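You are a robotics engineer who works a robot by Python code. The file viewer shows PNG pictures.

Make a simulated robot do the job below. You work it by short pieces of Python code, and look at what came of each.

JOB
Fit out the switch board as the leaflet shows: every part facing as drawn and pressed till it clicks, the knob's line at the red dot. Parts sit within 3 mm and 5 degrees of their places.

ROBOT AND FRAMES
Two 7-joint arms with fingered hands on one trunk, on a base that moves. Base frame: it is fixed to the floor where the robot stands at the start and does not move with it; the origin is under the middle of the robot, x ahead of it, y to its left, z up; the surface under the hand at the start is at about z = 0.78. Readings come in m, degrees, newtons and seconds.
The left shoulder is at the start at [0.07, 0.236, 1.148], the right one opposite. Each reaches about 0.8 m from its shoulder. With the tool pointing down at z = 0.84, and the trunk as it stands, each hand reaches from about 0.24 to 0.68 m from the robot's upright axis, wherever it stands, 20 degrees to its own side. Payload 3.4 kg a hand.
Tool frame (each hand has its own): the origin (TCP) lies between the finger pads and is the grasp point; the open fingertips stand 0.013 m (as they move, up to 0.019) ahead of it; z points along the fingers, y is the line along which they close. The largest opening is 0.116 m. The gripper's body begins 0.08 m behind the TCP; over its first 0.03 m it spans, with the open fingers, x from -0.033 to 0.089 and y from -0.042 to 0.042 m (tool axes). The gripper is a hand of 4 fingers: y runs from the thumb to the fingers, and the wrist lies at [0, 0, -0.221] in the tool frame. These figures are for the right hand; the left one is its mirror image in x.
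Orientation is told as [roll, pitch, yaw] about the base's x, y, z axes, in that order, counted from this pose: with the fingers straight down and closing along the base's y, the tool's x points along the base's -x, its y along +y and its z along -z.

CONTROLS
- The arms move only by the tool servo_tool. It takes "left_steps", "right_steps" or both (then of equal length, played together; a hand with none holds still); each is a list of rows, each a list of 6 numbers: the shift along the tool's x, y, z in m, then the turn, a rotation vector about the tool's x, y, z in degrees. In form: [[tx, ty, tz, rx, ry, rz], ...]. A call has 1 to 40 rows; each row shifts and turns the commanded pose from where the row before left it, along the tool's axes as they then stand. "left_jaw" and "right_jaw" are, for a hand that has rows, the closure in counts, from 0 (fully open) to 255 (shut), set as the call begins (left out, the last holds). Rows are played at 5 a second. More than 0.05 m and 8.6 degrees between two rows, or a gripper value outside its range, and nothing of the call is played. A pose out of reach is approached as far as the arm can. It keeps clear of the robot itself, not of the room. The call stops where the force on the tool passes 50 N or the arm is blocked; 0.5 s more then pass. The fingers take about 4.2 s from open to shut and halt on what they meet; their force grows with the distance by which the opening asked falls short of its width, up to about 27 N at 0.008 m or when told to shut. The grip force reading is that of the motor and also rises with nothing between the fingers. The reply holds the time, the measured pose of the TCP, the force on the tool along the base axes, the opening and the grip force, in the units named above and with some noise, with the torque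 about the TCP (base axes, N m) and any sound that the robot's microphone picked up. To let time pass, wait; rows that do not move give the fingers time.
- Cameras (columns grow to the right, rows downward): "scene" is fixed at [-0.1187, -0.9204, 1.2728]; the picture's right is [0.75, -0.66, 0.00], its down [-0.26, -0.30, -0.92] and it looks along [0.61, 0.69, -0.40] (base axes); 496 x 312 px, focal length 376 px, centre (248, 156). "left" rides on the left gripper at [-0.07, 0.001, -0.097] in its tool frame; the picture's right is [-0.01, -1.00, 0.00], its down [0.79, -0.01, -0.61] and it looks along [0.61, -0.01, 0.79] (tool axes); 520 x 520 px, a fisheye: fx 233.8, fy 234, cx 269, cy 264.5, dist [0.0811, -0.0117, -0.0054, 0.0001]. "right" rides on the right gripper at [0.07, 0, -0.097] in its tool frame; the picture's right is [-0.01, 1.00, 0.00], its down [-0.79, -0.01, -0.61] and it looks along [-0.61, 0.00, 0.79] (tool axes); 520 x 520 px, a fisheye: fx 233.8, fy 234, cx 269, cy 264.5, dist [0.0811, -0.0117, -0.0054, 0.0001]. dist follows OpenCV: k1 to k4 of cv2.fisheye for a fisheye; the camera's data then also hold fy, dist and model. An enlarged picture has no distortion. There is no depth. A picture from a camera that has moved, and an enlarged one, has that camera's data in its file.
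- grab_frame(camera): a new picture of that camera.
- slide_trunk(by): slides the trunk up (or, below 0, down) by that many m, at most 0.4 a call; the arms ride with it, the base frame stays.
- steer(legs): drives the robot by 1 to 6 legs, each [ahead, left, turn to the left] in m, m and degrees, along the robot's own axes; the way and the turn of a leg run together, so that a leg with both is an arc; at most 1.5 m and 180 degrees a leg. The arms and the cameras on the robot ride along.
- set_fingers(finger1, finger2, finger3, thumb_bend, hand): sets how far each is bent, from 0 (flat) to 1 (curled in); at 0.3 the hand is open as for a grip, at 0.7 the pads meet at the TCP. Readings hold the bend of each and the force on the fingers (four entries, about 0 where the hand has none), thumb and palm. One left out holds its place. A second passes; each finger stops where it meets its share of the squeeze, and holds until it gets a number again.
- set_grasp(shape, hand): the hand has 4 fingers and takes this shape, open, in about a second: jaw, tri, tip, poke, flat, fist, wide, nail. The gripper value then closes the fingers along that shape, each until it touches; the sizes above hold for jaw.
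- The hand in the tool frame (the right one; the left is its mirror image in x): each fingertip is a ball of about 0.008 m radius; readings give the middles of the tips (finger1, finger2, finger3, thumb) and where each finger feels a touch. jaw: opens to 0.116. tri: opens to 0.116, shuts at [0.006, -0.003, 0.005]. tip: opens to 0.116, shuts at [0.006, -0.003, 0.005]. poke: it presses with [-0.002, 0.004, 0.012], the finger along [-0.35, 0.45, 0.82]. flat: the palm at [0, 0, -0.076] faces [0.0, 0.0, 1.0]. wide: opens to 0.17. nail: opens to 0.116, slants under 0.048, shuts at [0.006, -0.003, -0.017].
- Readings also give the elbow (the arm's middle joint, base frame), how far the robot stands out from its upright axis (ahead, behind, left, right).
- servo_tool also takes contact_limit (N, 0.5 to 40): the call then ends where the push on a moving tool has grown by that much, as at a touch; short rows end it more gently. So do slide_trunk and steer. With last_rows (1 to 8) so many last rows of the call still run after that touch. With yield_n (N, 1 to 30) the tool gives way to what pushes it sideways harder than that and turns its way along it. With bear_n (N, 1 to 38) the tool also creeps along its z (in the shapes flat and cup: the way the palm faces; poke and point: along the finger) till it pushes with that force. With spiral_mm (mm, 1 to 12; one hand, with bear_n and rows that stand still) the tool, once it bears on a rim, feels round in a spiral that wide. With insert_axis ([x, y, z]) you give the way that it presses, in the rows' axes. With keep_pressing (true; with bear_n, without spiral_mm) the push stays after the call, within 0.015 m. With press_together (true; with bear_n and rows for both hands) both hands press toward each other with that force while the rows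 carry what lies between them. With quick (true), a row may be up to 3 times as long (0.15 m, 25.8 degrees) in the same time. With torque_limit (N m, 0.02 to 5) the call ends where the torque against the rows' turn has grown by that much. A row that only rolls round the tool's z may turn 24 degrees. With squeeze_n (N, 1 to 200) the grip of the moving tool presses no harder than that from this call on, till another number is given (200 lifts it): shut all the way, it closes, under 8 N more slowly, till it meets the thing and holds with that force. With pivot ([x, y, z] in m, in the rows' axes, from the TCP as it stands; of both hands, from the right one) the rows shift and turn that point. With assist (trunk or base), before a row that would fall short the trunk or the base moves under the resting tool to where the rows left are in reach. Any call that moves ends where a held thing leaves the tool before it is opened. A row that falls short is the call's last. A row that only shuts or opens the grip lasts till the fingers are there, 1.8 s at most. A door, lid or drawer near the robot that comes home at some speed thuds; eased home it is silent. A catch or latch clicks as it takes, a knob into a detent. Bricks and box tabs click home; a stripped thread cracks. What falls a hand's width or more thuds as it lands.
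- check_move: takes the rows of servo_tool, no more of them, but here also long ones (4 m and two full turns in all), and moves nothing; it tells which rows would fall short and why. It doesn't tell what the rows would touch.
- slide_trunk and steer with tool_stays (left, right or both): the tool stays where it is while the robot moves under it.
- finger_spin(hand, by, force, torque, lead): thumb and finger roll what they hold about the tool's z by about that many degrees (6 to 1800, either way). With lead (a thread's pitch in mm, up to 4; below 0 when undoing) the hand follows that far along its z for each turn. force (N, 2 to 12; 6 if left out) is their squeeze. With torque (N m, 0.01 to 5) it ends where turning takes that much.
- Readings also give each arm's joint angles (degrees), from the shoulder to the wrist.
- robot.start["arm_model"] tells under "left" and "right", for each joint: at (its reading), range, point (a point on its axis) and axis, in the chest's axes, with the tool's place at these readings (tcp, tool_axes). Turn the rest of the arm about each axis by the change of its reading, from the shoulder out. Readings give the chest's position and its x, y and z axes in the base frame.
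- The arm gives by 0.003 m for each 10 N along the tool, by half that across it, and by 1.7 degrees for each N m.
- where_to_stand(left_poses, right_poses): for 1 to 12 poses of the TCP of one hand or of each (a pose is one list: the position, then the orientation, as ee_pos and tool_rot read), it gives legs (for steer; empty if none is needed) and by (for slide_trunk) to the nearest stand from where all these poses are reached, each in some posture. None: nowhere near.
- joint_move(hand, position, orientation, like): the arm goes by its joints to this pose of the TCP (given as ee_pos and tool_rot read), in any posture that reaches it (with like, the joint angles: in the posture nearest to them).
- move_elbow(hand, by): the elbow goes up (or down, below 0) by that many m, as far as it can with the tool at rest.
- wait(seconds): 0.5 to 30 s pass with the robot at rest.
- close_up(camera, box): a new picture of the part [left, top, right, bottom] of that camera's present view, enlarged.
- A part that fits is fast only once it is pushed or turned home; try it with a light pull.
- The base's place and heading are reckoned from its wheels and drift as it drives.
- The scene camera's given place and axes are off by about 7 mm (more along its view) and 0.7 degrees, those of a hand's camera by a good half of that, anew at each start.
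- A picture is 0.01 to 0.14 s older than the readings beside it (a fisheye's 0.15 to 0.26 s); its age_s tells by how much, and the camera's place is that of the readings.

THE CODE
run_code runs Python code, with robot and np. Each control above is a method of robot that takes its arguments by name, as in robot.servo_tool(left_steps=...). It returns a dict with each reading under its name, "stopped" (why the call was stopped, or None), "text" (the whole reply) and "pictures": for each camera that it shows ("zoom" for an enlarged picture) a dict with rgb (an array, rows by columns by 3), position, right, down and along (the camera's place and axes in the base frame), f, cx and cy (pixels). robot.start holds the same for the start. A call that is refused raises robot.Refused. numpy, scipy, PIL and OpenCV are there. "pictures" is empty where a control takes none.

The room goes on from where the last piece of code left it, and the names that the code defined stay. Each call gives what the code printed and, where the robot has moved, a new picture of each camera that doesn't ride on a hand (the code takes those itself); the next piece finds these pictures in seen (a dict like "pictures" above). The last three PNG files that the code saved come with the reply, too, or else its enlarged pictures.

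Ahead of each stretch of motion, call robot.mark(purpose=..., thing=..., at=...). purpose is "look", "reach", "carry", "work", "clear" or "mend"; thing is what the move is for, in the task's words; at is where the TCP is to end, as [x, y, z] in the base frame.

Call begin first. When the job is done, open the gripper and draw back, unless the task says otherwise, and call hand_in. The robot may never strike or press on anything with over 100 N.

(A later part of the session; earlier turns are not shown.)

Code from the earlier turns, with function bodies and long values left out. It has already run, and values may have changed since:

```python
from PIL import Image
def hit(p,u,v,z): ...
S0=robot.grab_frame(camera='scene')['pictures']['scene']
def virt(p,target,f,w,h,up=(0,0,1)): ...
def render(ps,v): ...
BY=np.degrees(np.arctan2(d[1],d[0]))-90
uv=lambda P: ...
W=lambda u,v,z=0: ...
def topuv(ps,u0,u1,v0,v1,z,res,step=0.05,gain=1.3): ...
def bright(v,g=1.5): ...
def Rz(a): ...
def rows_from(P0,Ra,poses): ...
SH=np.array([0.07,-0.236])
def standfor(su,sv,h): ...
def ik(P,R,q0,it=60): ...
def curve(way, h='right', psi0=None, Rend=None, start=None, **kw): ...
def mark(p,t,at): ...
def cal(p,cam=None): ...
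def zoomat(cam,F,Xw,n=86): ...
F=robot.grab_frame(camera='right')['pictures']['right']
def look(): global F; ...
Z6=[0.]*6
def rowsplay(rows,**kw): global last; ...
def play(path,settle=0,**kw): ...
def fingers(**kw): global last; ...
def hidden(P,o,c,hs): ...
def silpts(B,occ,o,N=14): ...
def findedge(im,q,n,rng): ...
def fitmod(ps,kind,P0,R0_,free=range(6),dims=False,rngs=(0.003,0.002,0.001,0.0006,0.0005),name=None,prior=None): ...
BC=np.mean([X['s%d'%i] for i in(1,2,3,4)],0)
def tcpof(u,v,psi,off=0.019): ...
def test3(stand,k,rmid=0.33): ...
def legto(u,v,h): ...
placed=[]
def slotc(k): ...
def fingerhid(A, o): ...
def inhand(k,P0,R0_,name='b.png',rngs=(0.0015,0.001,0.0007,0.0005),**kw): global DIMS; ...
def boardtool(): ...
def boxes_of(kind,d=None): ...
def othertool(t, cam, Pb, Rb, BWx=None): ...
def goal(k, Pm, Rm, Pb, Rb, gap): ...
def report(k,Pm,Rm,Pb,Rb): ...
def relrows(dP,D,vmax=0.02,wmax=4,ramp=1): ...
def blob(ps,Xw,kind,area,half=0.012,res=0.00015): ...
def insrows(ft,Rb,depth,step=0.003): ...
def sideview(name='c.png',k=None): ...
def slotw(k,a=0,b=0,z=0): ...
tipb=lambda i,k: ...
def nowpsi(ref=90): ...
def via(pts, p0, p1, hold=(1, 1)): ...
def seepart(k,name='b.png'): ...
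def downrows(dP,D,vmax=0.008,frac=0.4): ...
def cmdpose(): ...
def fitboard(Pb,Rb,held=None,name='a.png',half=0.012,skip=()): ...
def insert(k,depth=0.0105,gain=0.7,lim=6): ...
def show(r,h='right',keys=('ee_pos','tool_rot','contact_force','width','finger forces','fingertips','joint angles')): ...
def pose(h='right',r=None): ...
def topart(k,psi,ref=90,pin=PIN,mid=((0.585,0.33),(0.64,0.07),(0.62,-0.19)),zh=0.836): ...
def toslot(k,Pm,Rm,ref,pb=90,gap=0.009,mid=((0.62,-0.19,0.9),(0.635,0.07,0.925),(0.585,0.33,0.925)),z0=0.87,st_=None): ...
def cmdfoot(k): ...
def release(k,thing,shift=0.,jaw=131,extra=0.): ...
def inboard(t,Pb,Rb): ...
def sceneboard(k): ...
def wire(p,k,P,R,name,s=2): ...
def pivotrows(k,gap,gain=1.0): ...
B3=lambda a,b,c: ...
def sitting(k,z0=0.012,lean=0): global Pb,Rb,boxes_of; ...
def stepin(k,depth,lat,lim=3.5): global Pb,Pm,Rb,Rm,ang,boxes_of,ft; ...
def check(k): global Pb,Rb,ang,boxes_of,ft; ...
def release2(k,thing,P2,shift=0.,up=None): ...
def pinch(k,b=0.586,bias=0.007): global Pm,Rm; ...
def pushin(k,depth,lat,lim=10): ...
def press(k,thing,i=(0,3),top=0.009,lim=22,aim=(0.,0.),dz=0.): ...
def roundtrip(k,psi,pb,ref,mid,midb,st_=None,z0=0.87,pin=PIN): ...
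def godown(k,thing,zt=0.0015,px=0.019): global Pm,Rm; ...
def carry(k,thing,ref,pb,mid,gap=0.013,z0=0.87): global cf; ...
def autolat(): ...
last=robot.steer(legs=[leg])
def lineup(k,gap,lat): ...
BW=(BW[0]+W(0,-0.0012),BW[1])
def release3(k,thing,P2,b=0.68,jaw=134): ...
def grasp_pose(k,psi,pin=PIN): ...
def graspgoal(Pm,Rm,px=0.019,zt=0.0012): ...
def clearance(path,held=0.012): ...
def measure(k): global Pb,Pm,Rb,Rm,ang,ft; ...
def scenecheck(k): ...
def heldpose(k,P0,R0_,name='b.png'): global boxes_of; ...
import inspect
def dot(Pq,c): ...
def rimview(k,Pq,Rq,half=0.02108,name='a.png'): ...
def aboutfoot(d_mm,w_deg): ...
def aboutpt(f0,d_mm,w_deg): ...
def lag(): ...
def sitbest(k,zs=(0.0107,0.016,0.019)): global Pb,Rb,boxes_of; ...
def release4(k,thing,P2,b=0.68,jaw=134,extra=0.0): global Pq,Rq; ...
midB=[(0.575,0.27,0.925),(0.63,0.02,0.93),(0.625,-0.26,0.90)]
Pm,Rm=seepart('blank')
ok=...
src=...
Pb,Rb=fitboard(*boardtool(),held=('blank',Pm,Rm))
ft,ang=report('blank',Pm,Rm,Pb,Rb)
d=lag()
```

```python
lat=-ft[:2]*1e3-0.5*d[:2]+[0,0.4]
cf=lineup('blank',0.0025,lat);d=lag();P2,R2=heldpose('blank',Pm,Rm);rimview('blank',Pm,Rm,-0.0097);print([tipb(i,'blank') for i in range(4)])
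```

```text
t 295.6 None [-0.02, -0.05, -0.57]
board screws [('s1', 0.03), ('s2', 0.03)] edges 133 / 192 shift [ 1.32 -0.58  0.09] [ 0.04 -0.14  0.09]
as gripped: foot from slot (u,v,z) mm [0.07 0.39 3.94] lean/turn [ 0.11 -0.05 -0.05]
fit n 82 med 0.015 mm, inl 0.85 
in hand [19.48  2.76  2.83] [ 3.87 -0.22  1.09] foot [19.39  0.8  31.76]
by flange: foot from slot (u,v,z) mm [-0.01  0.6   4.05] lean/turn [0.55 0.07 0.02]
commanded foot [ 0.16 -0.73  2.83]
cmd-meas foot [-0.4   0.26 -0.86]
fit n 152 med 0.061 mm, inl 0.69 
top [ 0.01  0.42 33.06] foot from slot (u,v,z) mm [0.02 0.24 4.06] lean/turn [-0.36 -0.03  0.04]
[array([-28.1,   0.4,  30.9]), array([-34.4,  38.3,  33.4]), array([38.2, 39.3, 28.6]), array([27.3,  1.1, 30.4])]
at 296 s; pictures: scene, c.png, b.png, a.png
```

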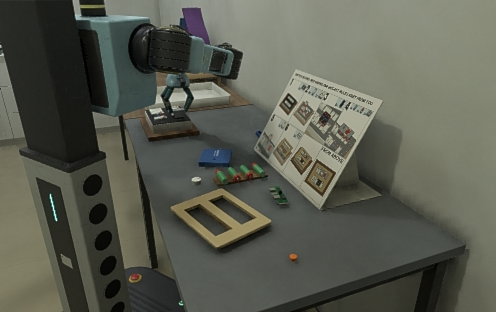

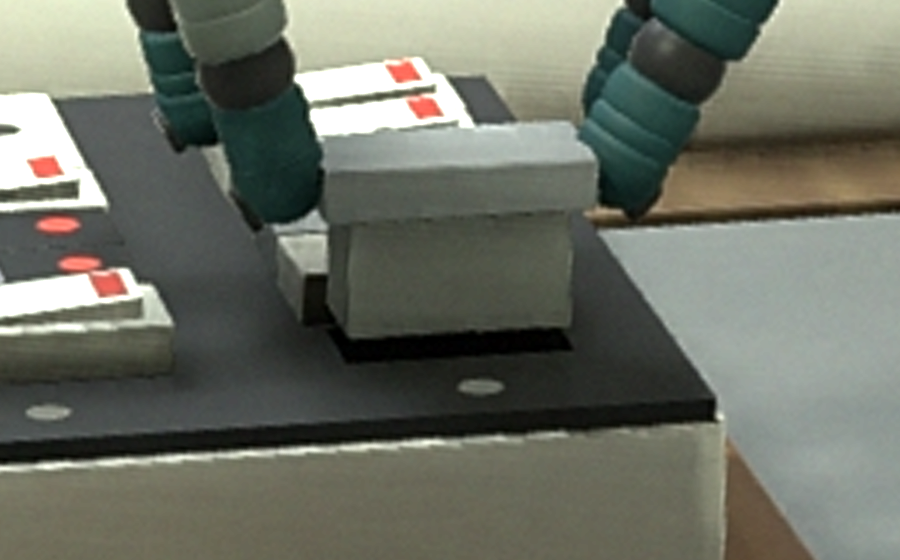

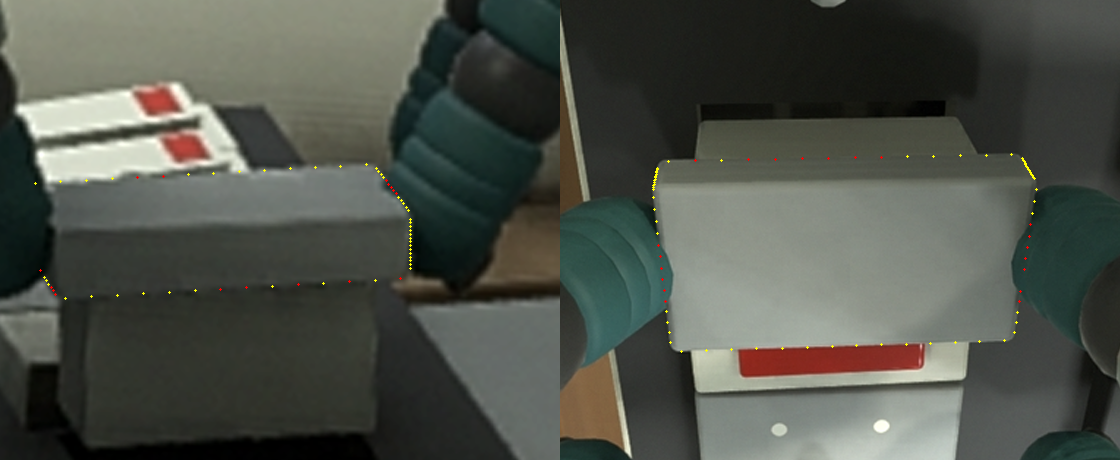

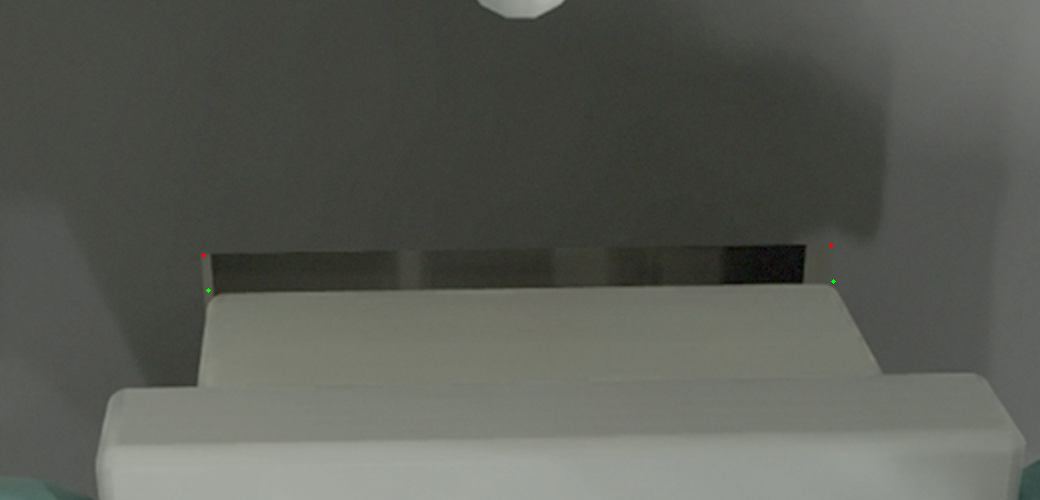

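```python
mark('carry','blank',pose()[0]-[0,0,0.017])
P2,f2=pushin('blank',13,(0.3,-0.5),lim=8);print([tipb(i,'blank') for i in range(4)]);P2,R2=heldpose('blank',P2,Rm);f2,_=report('blank',P2,R2,Pb,Rb)
```

```text
t 298.0 stopped:  | heard: None
  ee_pos [0.6026, 0.2874, 0.859]; finger forces [7.1, 0.1, 0.0, 0.1, 9.7, 0.0]; fingertips [[0.0189, 0.0307, 0.0069], [-0.0192, 0.0364, 0.005], [-0.0187, -0.0364, 0.0048], [0.0192, -0.0246, 0.0036]]
force uvz [ 2.1489 -1.2458  3.6   ]
board screws [('s1', 0.04), ('s2', 0.04)] edges 133 / 179 shift [ 1.48 -0.51  0.52] [ 0.05 -0.1   0.1 ]
as gripped: foot from slot (u,v,z) mm [ -0.45   0.68 -10.11] lean/turn [-0.08 -0.13  0.02]
fit n 87 med 0.027 mm, inl 0.84 
in hand [19.46  2.86  1.96] [4.41 1.13 1.24] foot [20.06  0.64 30.87]
by flange: foot from slot (u,v,z) mm [-0.29  0.22 -9.12] lean/turn [-1.   -0.55 -0.01]
[array([-28.7,   0.7,  16.8]), array([-35. ,  38.7,  19.2]), array([37.6, 39.7, 14.5]), array([26.7,  1.6, 16.4])]
fit n 144 med 0.055 mm, inl 0.74 
top [-0.59  0.91 19.64] foot from slot (u,v,z) mm [-0.31 -0.11 -9.34] lean/turn [-2.02 -0.55  0.1 ]
foot from slot (u,v,z) mm [-0.31 -0.11 -9.34] lean/turn [-2.02 -0.55  0.1 ]
at 298 s; pictures: scene, a.png, c.png, b.png
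```

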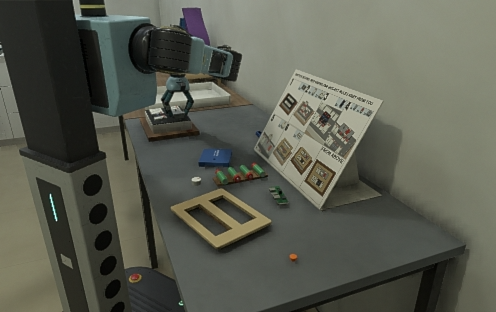

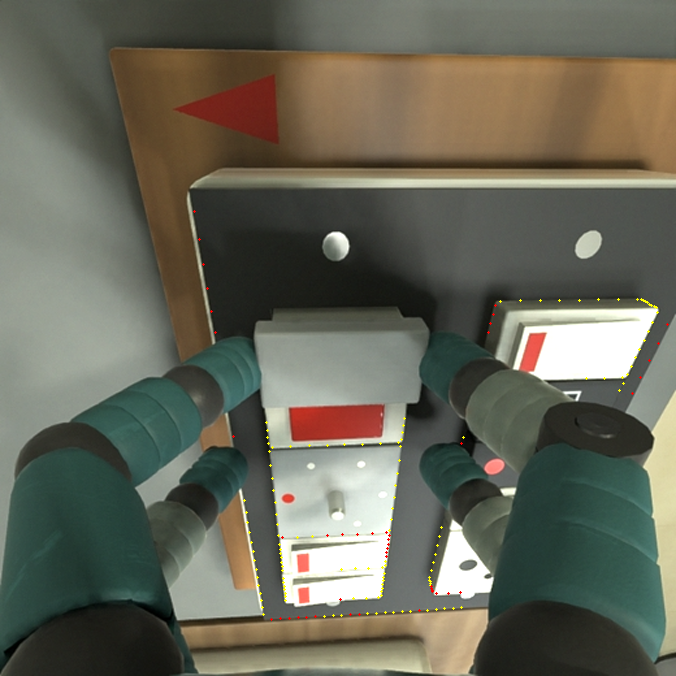

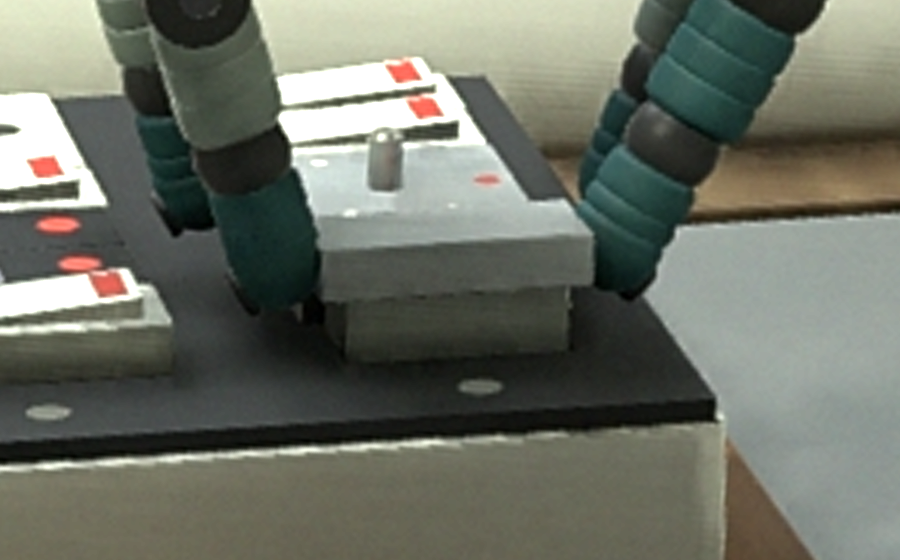

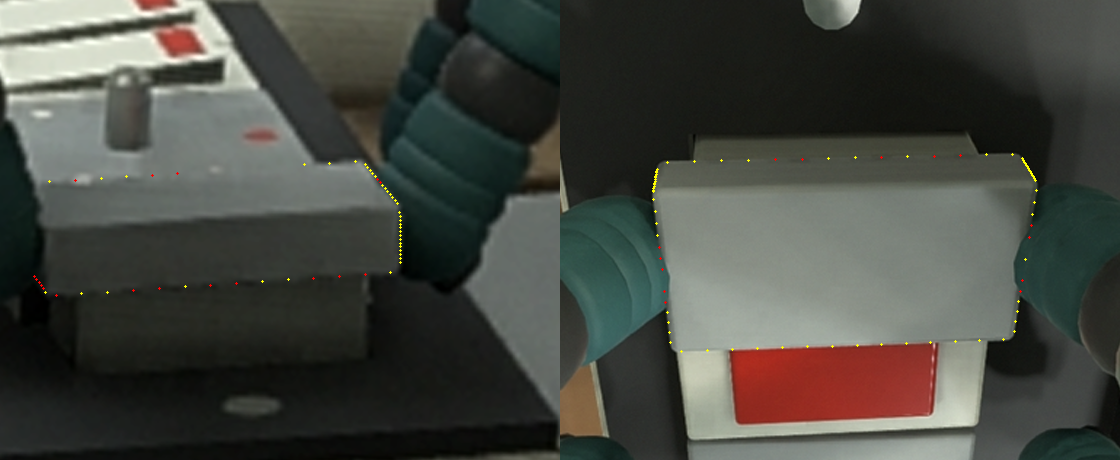

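```python
d=lag();mark('carry','blank',pose()[0]-[0,0,0.004])
r=rowsplay([B3(0.6,-1.0-max(0,d[1])*0.8,0.0),B3(0.1,-0.3,-1.3),B3(0,0,-1.3),B3(0,0,-1.0)]+[Z6]*2,contact_limit=5);show(r,keys=('ee_pos','finger forces','fingertips'));print(uv(np.array(r['right_contact_force'])))
P2,f2=check('blank');P2,R2=heldpose('blank',P2,Rm);f2,_=report('blank',P2,R2,Pb,Rb);print([tipb(i,'blank') for i in range(4)]);d=lag()
```

```text
cmd-meas foot [ 0.06 -0.21 -2.87]
t 299.4 stopped:  | heard: None
  ee_pos [0.6038, 0.2862, 0.8553]; finger forces [8.3, 0.1, 0.0, 0.0, 8.6, 0.1]; fingertips [[0.0189, 0.0307, 0.0069], [-0.0192, 0.0364, 0.005], [-0.0187, -0.0364, 0.0048], [0.0192, -0.0246, 0.0036]]
[0.5157 0.9296 5.5   ]
board screws [('s1', 0.0)] edges 141 / 178 shift [ 0.96 -0.87  0.4 ] [ 0.01 -0.01 -0.03]
as gripped: foot from slot (u,v,z) mm [ -0.35  -0.37 -14.16] lean/turn [ 0.02 -0.07 -0.14]
fit n 87 med 0.013 mm, inl 0.87 
in hand [19.53  3.07  1.82] [ 4.31 -0.67  1.14] foot [19.21  0.89 30.74]
by flange: foot from slot (u,v,z) mm [ -0.44   0.01 -13.01] lean/turn [ 0.91 -0.38 -0.14]
fit n 149 med 0.063 mm, inl 0.71 
top [-0.66 -0.49 16.27] foot from slot (u,v,z) mm [ -0.28  -0.5  -12.73] lean/turn [-0.01 -0.77 -0.46]
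foot from slot (u,v,z) mm [ -0.28  -0.5  -12.73] lean/turn [-0.01 -0.77 -0.46]
[array([-28.6,  -0.3,  12.8]), array([-34.8,  37.7,  15.3]), array([37.9, 38.5, 10.5]), array([26.8,  0.4, 12.3])]
cmd-meas foot [ 0.21 -1.08 -2.67]
at 299 s; pictures: scene, a.png, c.png, b.png
```

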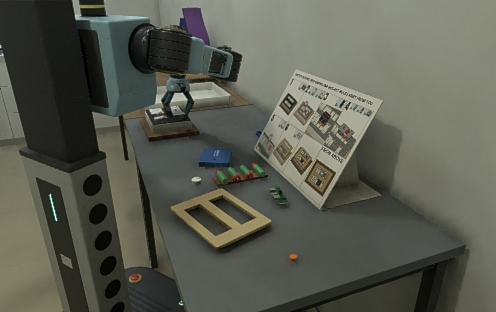

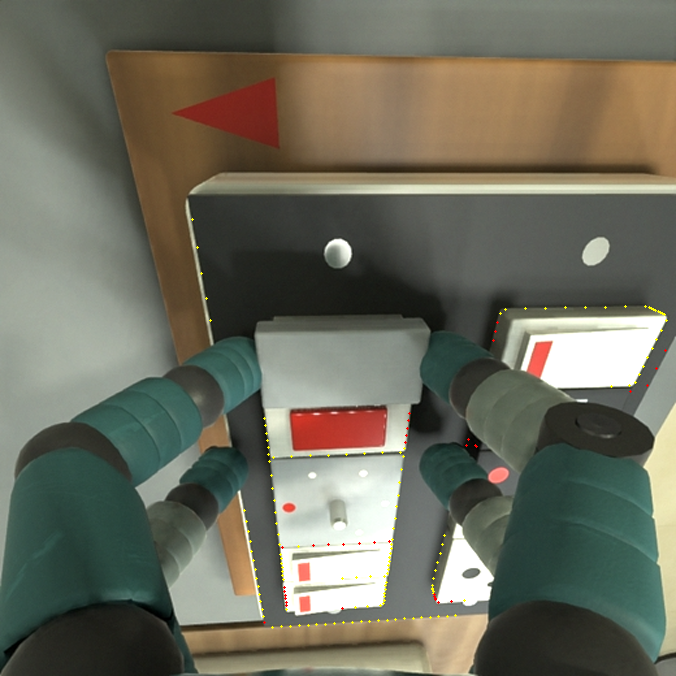

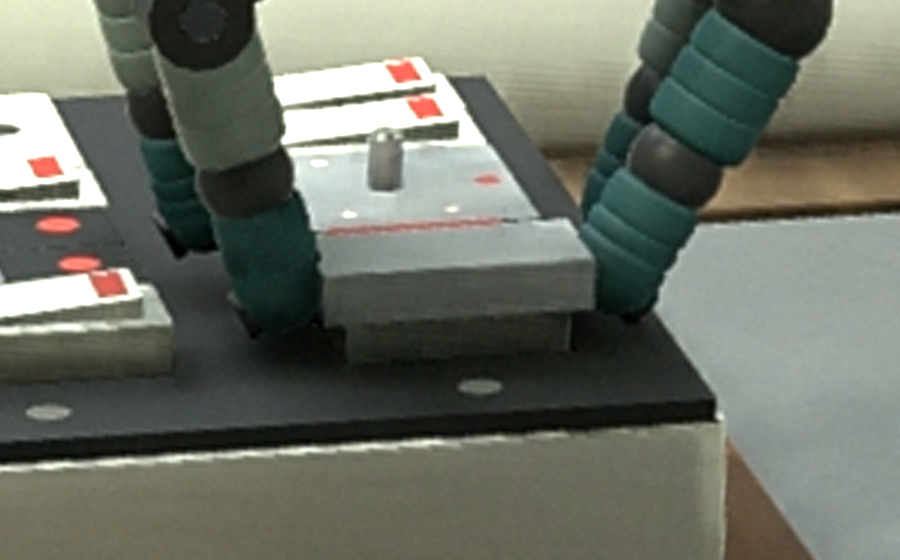

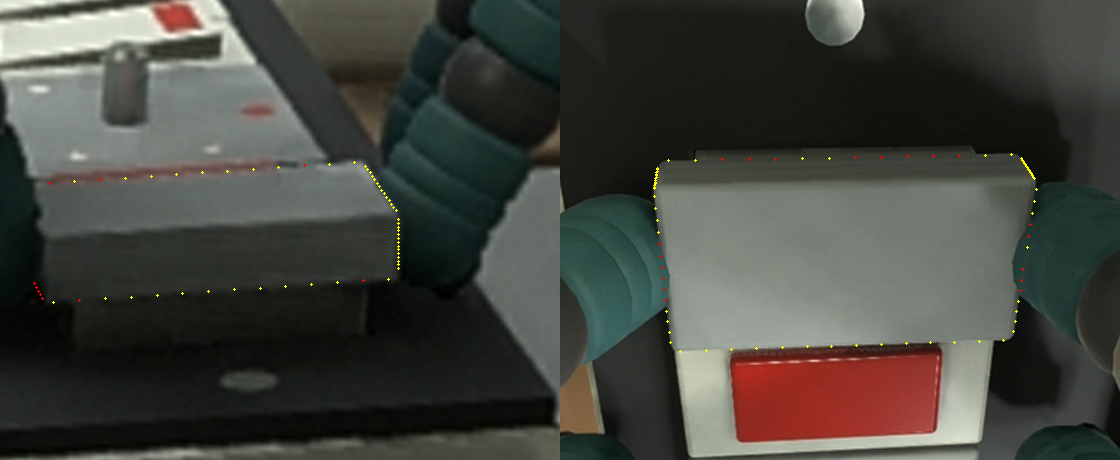

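```python
ok=release4('blank','blank',P2,b=0.68,extra=0.001);print(ok)
if ok:
    r=press('blank','blank',top=0.0105,lim=20,aim=(0,0),dz=0.002);print(r.get('heard'));print(r['right_ee_pos'],r['right_fingertips'])
```

```text
t 300.8 stopped:  | heard: None
  ee_pos [0.6002, 0.2844, 0.8752]; contact_force [-0.6, 0.1, 0.2]
board screws [('s1', 0.07), ('s2', 0.08)] edges 134 / 200 shift [ 1.6  0.6 -1.8] [ 0.12 -0.24  0.23]
fit n 174 med 0.079 mm, inl 0.70 
blank top less seat mm [-0.16 -0.5   7.52] lean [ 1.96  0.69 -0.02]
t 301.7 stopped:  | heard: None
  ee_pos [0.6004, 0.2843, 0.8752]; tool_rot [0.2, -0.3, 70.5]; contact_force [0.0, 0.5, -0.3]; width 0.0123; finger forces [0.0, 0.1, 0.0, 0.0, 0.0, 0.0]; fingertips [[0.0194, 0.0143, 0.0044], [-0.0192, 0.0364, 0.005], [-0.0187, -0.0364, 0.0048], [0.0176, -0.0126, 0.0052]]; joint angles [75.9, -1.0, -84.0, 78.7, -105.0, 92.8, 113.8]
board screws [('s1', 0.02), ('s2', 0.03)] edges 122 / 178 shift [ 1.46 -0.27 -0.05] [ 0.01 -0.13  0.13]
fit n 157 med 0.071 mm, inl 0.72 
blank top less seat mm [-0.05 -0.29  7.13] lean [-0.03  0.35 -0.37]
[-14.   -2.1  32.4] [12.9 -0.2 31.5]
True
t 304.3 stopped: stopped in row 10 (right hand): the force on the tool changed by as much as | heard: snap
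  ee_pos [0.6012, 0.2875, 0.8642]; contact_force [-0.8, 1.8, 2.7]; finger forces [3.1, 0.0, 0.0, 0.0, 0.1, 0.0]
snap
[0.6012, 0.2875, 0.8642] [[0.0197, 0.0116, 0.0058], [-0.0192, 0.0364, 0.005], [-0.0187, -0.0364, 0.0048], [0.0184, -0.0139, 0.0043]]
at 304 s; pictures: scene, a.png, b.png, c.png
```

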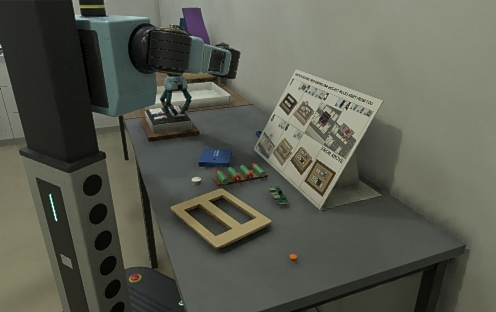

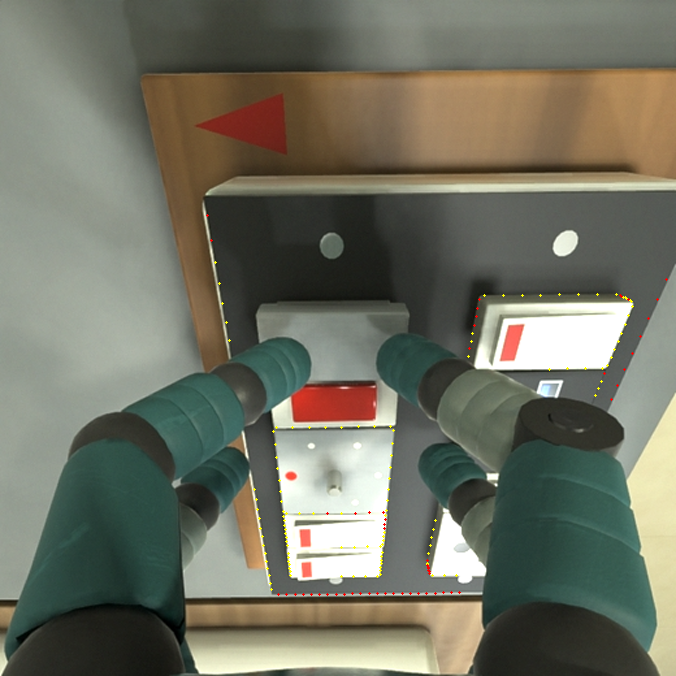

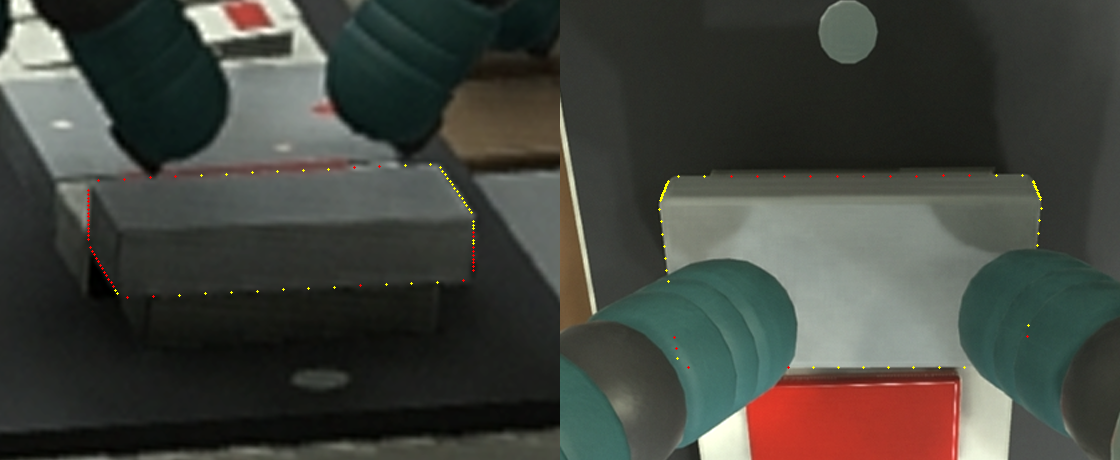

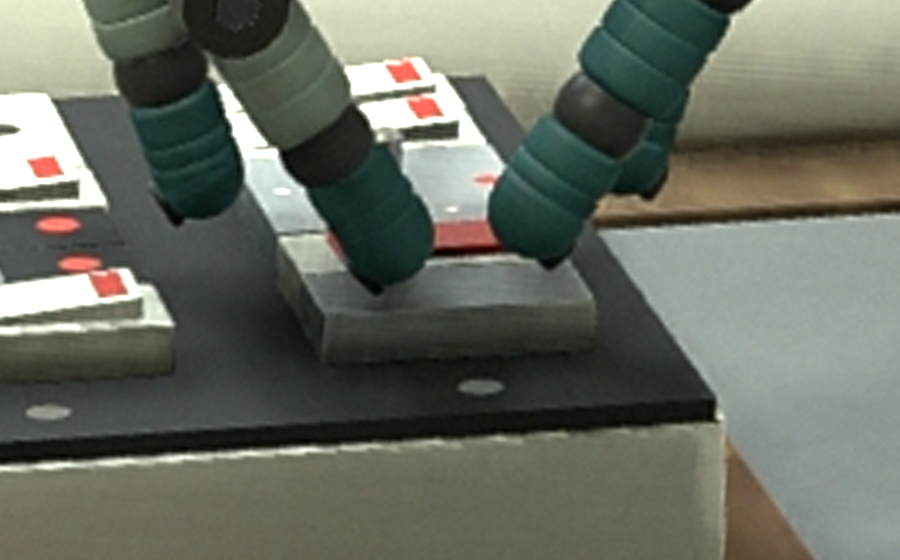

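```python
placed.append('blank')
import types
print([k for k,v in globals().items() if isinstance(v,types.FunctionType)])
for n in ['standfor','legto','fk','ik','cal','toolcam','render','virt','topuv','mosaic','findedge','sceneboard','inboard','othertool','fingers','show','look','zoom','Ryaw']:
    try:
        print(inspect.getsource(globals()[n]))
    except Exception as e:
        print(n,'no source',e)
print([ (j['range']) for j in robot.start['arm_model']['right']['joints']] if 'joints' in robot.start['arm_model']['right'] else robot.start['arm_model']['right'])
```

```text
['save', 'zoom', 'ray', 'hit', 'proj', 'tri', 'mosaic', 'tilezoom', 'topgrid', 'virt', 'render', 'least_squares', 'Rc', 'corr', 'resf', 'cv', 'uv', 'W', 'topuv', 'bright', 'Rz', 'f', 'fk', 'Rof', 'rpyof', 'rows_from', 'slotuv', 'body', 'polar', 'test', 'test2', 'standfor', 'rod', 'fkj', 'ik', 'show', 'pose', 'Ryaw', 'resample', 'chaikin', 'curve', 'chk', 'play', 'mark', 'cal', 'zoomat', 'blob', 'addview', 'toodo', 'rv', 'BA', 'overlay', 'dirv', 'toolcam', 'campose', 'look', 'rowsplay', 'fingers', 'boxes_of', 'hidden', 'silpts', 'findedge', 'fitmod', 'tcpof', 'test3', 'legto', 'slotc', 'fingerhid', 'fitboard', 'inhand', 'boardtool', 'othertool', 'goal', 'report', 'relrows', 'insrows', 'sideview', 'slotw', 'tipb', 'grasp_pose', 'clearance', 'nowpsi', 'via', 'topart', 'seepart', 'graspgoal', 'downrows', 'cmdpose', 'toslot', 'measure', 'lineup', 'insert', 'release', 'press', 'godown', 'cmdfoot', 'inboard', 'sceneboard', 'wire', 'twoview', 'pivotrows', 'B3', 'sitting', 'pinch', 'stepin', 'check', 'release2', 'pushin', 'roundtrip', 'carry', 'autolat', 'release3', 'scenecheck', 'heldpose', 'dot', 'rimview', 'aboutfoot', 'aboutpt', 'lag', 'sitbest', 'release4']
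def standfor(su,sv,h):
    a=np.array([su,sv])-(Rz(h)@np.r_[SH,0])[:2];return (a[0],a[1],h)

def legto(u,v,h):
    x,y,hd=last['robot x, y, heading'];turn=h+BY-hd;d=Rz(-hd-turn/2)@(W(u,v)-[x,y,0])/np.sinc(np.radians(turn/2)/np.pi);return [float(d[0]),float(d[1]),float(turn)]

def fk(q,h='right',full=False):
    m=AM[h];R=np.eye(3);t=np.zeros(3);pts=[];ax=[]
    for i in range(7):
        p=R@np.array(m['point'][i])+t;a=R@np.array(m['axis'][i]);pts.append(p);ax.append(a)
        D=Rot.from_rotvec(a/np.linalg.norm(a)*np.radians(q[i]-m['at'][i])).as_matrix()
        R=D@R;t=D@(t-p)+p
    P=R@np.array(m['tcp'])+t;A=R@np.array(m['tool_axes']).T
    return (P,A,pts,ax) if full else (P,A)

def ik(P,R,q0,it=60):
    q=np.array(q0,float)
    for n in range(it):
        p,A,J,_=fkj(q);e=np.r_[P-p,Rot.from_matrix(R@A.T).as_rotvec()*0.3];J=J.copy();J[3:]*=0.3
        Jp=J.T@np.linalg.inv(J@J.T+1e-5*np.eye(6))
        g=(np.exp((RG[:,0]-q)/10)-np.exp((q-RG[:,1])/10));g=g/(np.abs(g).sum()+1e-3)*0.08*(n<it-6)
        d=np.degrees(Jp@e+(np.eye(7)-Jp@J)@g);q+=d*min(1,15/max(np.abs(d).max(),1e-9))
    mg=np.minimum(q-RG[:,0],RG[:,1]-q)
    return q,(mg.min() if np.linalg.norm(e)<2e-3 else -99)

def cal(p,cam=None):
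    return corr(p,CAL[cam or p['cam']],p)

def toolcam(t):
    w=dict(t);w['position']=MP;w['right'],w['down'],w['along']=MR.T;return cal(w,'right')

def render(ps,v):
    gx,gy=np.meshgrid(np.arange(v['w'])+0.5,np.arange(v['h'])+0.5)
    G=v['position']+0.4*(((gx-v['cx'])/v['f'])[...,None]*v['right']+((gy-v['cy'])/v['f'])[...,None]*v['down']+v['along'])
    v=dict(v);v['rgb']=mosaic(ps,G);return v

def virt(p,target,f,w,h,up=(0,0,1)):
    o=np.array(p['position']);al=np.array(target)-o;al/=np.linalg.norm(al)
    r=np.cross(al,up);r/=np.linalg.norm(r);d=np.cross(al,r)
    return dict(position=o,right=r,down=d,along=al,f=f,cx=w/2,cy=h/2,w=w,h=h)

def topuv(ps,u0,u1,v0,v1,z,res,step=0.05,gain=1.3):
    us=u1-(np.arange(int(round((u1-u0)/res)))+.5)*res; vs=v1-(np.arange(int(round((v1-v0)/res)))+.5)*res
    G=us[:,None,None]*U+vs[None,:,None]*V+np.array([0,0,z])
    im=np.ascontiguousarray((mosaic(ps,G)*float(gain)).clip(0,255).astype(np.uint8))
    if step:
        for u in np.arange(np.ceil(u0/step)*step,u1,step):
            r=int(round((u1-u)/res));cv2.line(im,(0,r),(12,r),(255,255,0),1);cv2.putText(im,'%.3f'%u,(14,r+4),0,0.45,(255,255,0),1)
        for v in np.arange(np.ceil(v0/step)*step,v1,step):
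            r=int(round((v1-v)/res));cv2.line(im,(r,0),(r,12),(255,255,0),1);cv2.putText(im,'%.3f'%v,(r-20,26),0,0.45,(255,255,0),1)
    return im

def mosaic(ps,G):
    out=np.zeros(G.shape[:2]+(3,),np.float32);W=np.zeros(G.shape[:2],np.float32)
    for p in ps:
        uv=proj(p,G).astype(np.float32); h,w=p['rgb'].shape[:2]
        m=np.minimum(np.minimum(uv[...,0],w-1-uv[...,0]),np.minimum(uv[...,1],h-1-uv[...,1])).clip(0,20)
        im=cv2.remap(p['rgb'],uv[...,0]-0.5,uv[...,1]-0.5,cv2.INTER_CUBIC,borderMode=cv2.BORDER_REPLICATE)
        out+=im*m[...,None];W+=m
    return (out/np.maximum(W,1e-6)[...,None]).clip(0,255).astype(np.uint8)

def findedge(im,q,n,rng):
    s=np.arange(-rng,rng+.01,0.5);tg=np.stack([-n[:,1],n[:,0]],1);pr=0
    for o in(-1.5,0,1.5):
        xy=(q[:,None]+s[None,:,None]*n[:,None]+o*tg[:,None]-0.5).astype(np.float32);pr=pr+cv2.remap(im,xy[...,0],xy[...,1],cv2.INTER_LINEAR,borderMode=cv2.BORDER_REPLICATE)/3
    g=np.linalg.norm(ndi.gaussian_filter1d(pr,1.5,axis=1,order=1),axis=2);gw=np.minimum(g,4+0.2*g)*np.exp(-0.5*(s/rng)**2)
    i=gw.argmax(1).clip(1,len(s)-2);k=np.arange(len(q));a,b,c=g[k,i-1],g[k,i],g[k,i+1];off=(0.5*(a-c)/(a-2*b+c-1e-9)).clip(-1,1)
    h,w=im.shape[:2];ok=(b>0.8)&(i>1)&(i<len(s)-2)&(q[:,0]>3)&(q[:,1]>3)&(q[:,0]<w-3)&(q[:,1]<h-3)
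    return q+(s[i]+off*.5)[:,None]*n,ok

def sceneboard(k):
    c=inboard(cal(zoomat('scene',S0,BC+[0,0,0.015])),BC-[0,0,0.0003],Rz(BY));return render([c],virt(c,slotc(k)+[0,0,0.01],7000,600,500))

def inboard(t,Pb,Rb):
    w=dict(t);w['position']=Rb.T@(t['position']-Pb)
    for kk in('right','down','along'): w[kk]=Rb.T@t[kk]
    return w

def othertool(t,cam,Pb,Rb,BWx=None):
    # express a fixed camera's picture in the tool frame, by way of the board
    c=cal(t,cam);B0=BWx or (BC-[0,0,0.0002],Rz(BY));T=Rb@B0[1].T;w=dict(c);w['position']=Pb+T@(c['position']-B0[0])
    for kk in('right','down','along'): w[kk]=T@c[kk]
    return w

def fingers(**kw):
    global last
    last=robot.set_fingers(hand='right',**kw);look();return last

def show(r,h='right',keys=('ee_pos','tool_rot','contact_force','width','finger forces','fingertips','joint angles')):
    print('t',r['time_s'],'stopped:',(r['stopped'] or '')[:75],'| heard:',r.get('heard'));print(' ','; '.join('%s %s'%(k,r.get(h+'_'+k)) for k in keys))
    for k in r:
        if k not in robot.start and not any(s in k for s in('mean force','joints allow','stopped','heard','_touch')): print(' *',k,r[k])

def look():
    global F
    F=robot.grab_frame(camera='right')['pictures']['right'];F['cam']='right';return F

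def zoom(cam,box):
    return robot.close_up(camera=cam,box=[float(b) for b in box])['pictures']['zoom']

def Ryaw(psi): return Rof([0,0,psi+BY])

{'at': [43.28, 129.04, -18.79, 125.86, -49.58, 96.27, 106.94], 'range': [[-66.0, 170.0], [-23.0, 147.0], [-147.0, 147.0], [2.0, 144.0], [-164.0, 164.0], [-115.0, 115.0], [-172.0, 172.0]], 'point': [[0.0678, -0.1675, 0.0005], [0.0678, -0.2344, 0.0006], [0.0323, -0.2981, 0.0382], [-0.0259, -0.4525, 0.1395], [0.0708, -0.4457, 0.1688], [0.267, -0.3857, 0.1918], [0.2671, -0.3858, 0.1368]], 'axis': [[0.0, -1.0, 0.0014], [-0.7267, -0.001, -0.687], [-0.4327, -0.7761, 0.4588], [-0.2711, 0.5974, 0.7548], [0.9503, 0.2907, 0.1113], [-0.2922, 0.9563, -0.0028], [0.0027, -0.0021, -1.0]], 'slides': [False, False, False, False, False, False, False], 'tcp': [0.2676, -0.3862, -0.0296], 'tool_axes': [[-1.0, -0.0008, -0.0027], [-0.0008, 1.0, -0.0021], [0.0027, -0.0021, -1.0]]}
at 304 s; pictures: none, as the robot has not moved
```

```python
print(SH);print(last['stands out'])
tg=W(0.415,-0.13,0.795)
cs=[cal(zoomat('scene',S0,W(u,v,0.795))) for u in(0.35,0.42,0.49) for v in(-0.28,-0.2,-0.12,0.02)]
bright(render(cs,virt(cs[0],tg,3200,1200,700)),1.3).save('a.png')
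Image.fromarray(topuv(cs,0.29,0.54,-0.33,0.06,0.798,0.00033)).save('b.png')
c=cal(zoomat('scene',S0,BC));bright(render([c],virt(c,BC,6000,1100,700)),1.8).save('c.png')
```

```text
[ 0.07  -0.236]
[0.497, 0.263, 0.566, 0.288]
at 304 s; pictures: a.png, b.png, c.png
```

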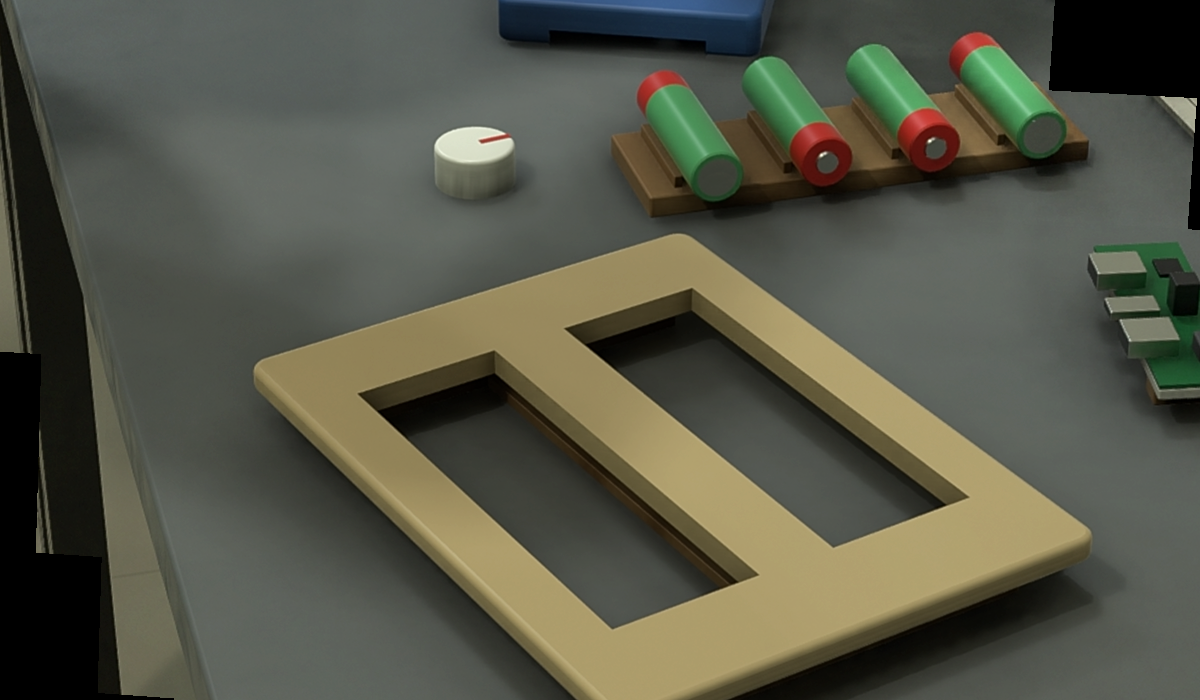

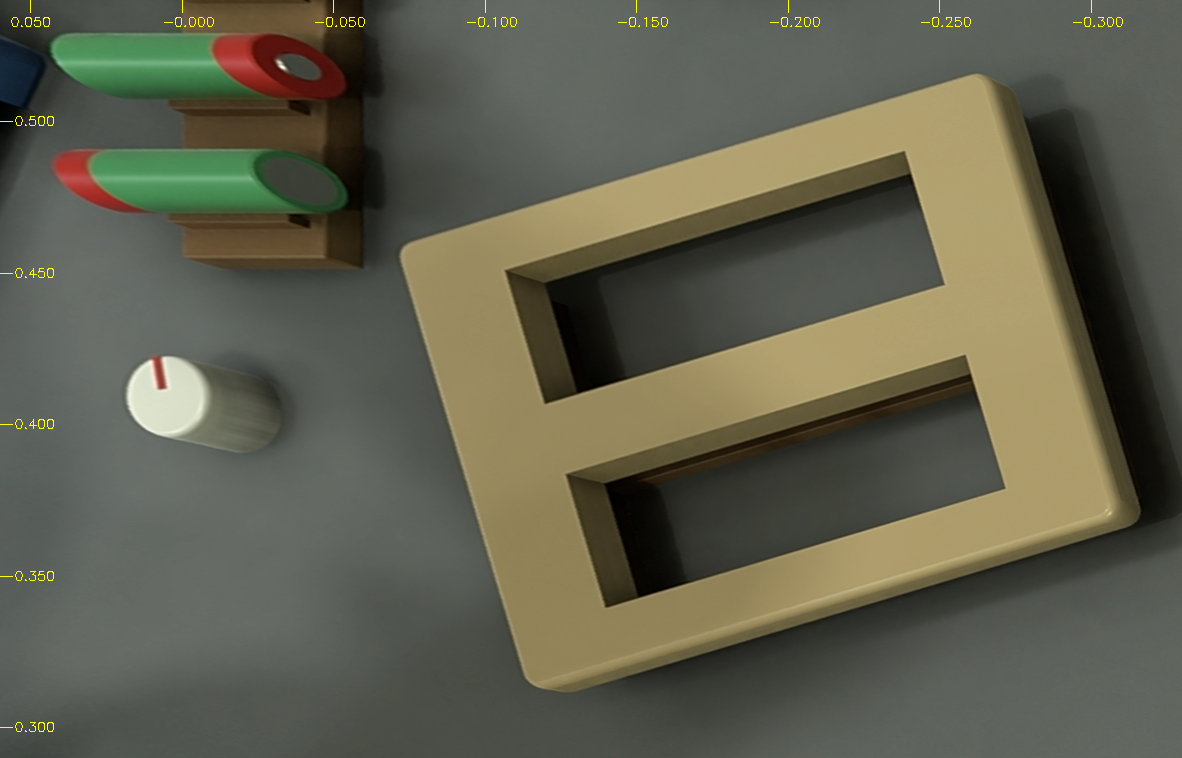

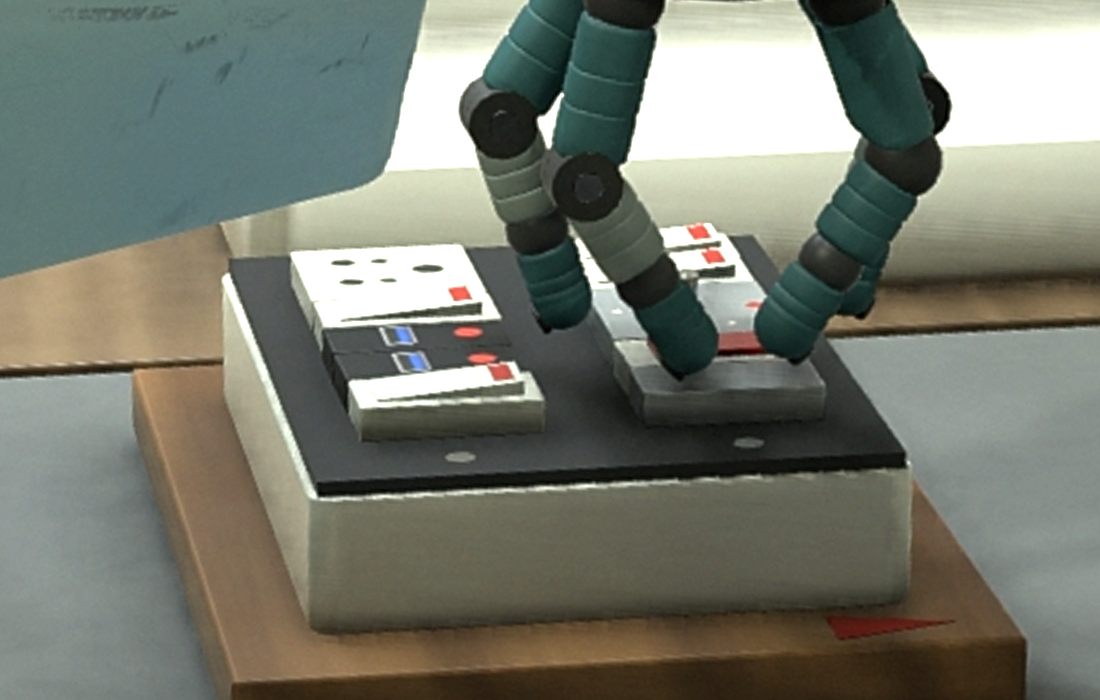

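```python
KN=np.array([0.413,0.018]);CV=np.array([0.417,-0.19]);BU=uv(BW[0])[:2];SHF=BU+[0.035,0]
def asnow(stand,P,R):
    x,y,hd=last['robot x, y, heading'];T=Rz(hd-BY-stand[2]);return np.array([x,y,0])+T@(P-W(stand[0],stand[1],0)),T@R
def tostand(stand,P,R):
    x,y,hd=last['robot x, y, heading'];T=Rz(hd-BY-stand[2]);return W(stand[0],stand[1],0)+T.T@(P-[x,y,0]),T.T@R
def trystand(stand,um=0.45):
    st_=cmdpose();s0=(st_[0]+[0,0,0.045],st_[1]);cur=tostand(stand,*s0);k=tcpof(*KN,100);s=tcpof(*SHF,90);path=[];cut=[]
    def leg(pts,p0,p1):
        nonlocal cur
        a=curve(via(pts,p0,p1),psi0=p0,ramp=1,start=cur);path.extend(a[1:-1:2]+[a[-1]]);cur=a[-1];cut.append(len(path)+1)
    leg([(um,0.2,0.90),(*k,0.87),(*k,0.795)],60,100)
    leg([(*k,0.87),(um,0.25,0.91),(*s,0.91),(*s,0.86)],100,90)
    leg([(*s,0.91),(um,0.2,0.90),(*CV,0.87),(*CV,0.783)],90,106.5)
    leg([(*CV,0.86),(um,0.2,0.90),(*BU,0.90),(*BU,0.832)],106.5,90)
    ps=[s0]+[asnow(stand,*p) for p in path];t=robot.check_move(right_steps=rows_from(*st_,ps))['text'].split('\n')[0]
    mg=[];ch=np.array(last['chest position']);A=np.array(last['chest axes']);q=np.array(last['right_joint angles'])
    for p,R in ps: q,m_=ik(A@(p-ch),A@R,q,30);mg.append(m_)
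    print(np.round(stand,3),cut,np.round([mg[c-1] for c in cut]),round(min(mg)),t[:130])
for su,sv,h in[(0.20,0.17,10),(0.16,0.13,10),(0.13,0.10,15),(0.13,0.05,20),(0.10,0.05,20),(0.15,0.05,10),(0.12,0.0,20),(0.15,0.0,10),(0.12,0.05,30)]:
    try: trystand(standfor(su,sv,h))
    except robot.Refused as e: print(e)
Image.fromarray(robot.grab_frame(camera='left')['pictures']['left']['rgb']).save('a.png')
```

```text
[ 0.09  0.39 10.  ] [9, 16, 26, 36] [11. 26. 37. 29.] 0 every row is in reach
[ 0.05  0.35 10.  ] [8, 15, 25, 35] [15. 17. 42. 22.] 8 every row is in reach
[ 0.001  0.31  15.   ] [8, 15, 25, 35] [19. 12. 42. 19.] 12 every row is in reach
[-0.016  0.248 20.   ] [8, 15, 25, 35] [ 17. -99.  38.   9.] -99 right hand would fall short: row 15 (row 15: joint 2 at its end (1 is at the shoulder); short by 0.014 m and 0.0 degrees; another 
[-0.046  0.248 20.   ] [8, 15, 25, 35] [ 24. -99. -76. -12.] -99 right hand would fall short: row 15, 16 (row 15: joint 2 at its end (1 is at the shoulder); short by 0.042 m and 0.0 degrees; anot
[ 0.04  0.27 10.  ] [7, 14, 24, 34] [ 13. -12.  37.   2.] -12 right hand would fall short: row 14 (row 14: joint 2 at its end (1 is at the shoulder); short by 0.029 m and 0.0 degrees; another 
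[-0.026  0.198 20.   ] [7, 14, 24, 34] [ 20. -99. -88. -99.] -104 right hand would fall short: row 13, 14, 15, 33, 34 (row 13: joint 2 at its end (1 is at the shoulder); short by 0.026 m and 1.0 d
[ 0.04  0.22 10.  ] [7, 14, 24, 34] [ 13. -99. -94. -99.] -111 right hand would fall short: row 13, 14, 15, 33, 34 (row 13: joint 2 at its end (1 is at the shoulder); short by 0.03 m and 1.0 de
[-0.059  0.219 30.   ] [9, 16, 26, 36] [ 20. -99. -80. -17.] -104 right hand would fall short: row 16 (row 16: the arm is stretched; short by 0.02 m and 0.0 degrees; another posture of the arm rea
at 304 s; pictures: scene, a.png
```

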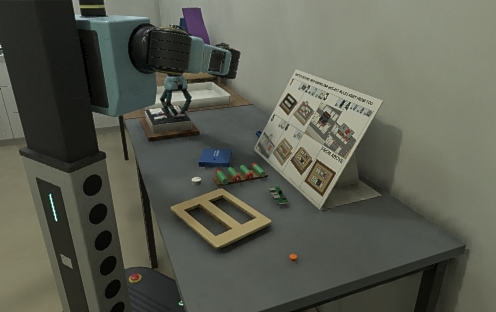

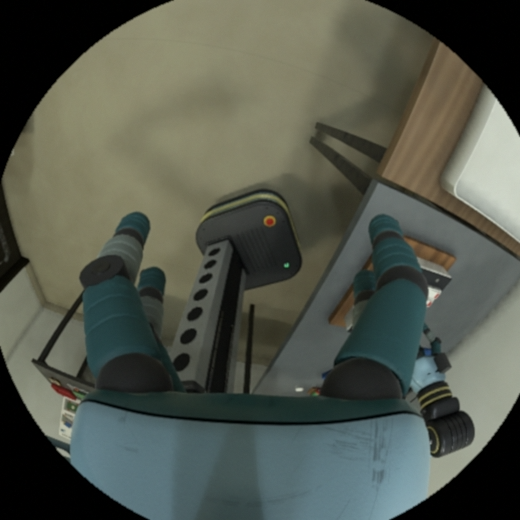

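```python
L=robot.grab_frame(camera='left')['pictures']['left']
print([np.round(uv(hit(L,*q,0)),2) for q in[(312,140),(318,125),(85,290),(252,305),(25,262)]])
ST3=(0.03,0.335,12);trystand(ST3);leg=legto(*ST3);print(leg)
P,R=pose();mark('clear','blank',P+[0,0,0.045])
r=rowsplay([[0,0,-0.007,0,0,0],[0,0,-0.016,0,0,0],[0,0,-0.015,0,0,0],[0,0,-0.007,0,0,0]],right_jaw=172);show(r)
mark('reach','knob',W(*tcpof(*KN,100),0.795))
last=robot.steer(legs=[leg]);show(last);print(last['robot x, y, heading']);look();Image.fromarray(F['rgb']).save('b.png')
```

```text
[array([0.31, 0.66, 0.  ]), array([0.32, 0.74, 0.  ]), array([-1.04, -0.74,  0.  ]), array([ 0.31, -0.46,  0.  ]), array([-1.7 , -0.64,  0.  ])]
[ 0.03   0.335 12.   ] [8, 15, 25, 35] [16. 16. 42. 21.] 11 every row is in reach
[-0.05888407043242753, 0.23062964929937727, -23.49610554667525]
t 305.6 stopped:  | heard: None
  ee_pos [0.6005, 0.2857, 0.9069]; tool_rot [0.1, -0.1, 70.1]; contact_force [-0.1, 0.5, 0.5]; width 0.0373; finger forces [0.0, 0.1, 0.1, 0.0, 0.0, 0.1]; fingertips [[0.0196, 0.0271, 0.0042], [-0.0196, 0.0264, 0.0047], [-0.0192, -0.0275, 0.0047], [0.0184, -0.0271, 0.0049]]; joint angles [78.8, -1.4, -81.6, 79.2, -102.7, 96.0, 114.8]
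t 308.2 stopped:  | heard: None
  ee_pos [0.5764, 0.3387, 0.9068]; tool_rot [0.2, -0.1, 46.4]; contact_force [0.5, -0.7, 0.9]; width 0.0373; finger forces [0.1, 0.0, 0.0, 0.0, 0.0, 0.0]; fingertips [[0.0196, 0.0271, 0.0042], [-0.0196, 0.0264, 0.0047], [-0.0192, -0.0275, 0.0047], [0.0184, -0.0271, 0.0049]]; joint angles [78.8, -1.4, -81.6, 79.2, -102.6, 96.0, 114.8]
[0.143, 0.3054, -7.7]
at 308 s; pictures: scene, b.png
```

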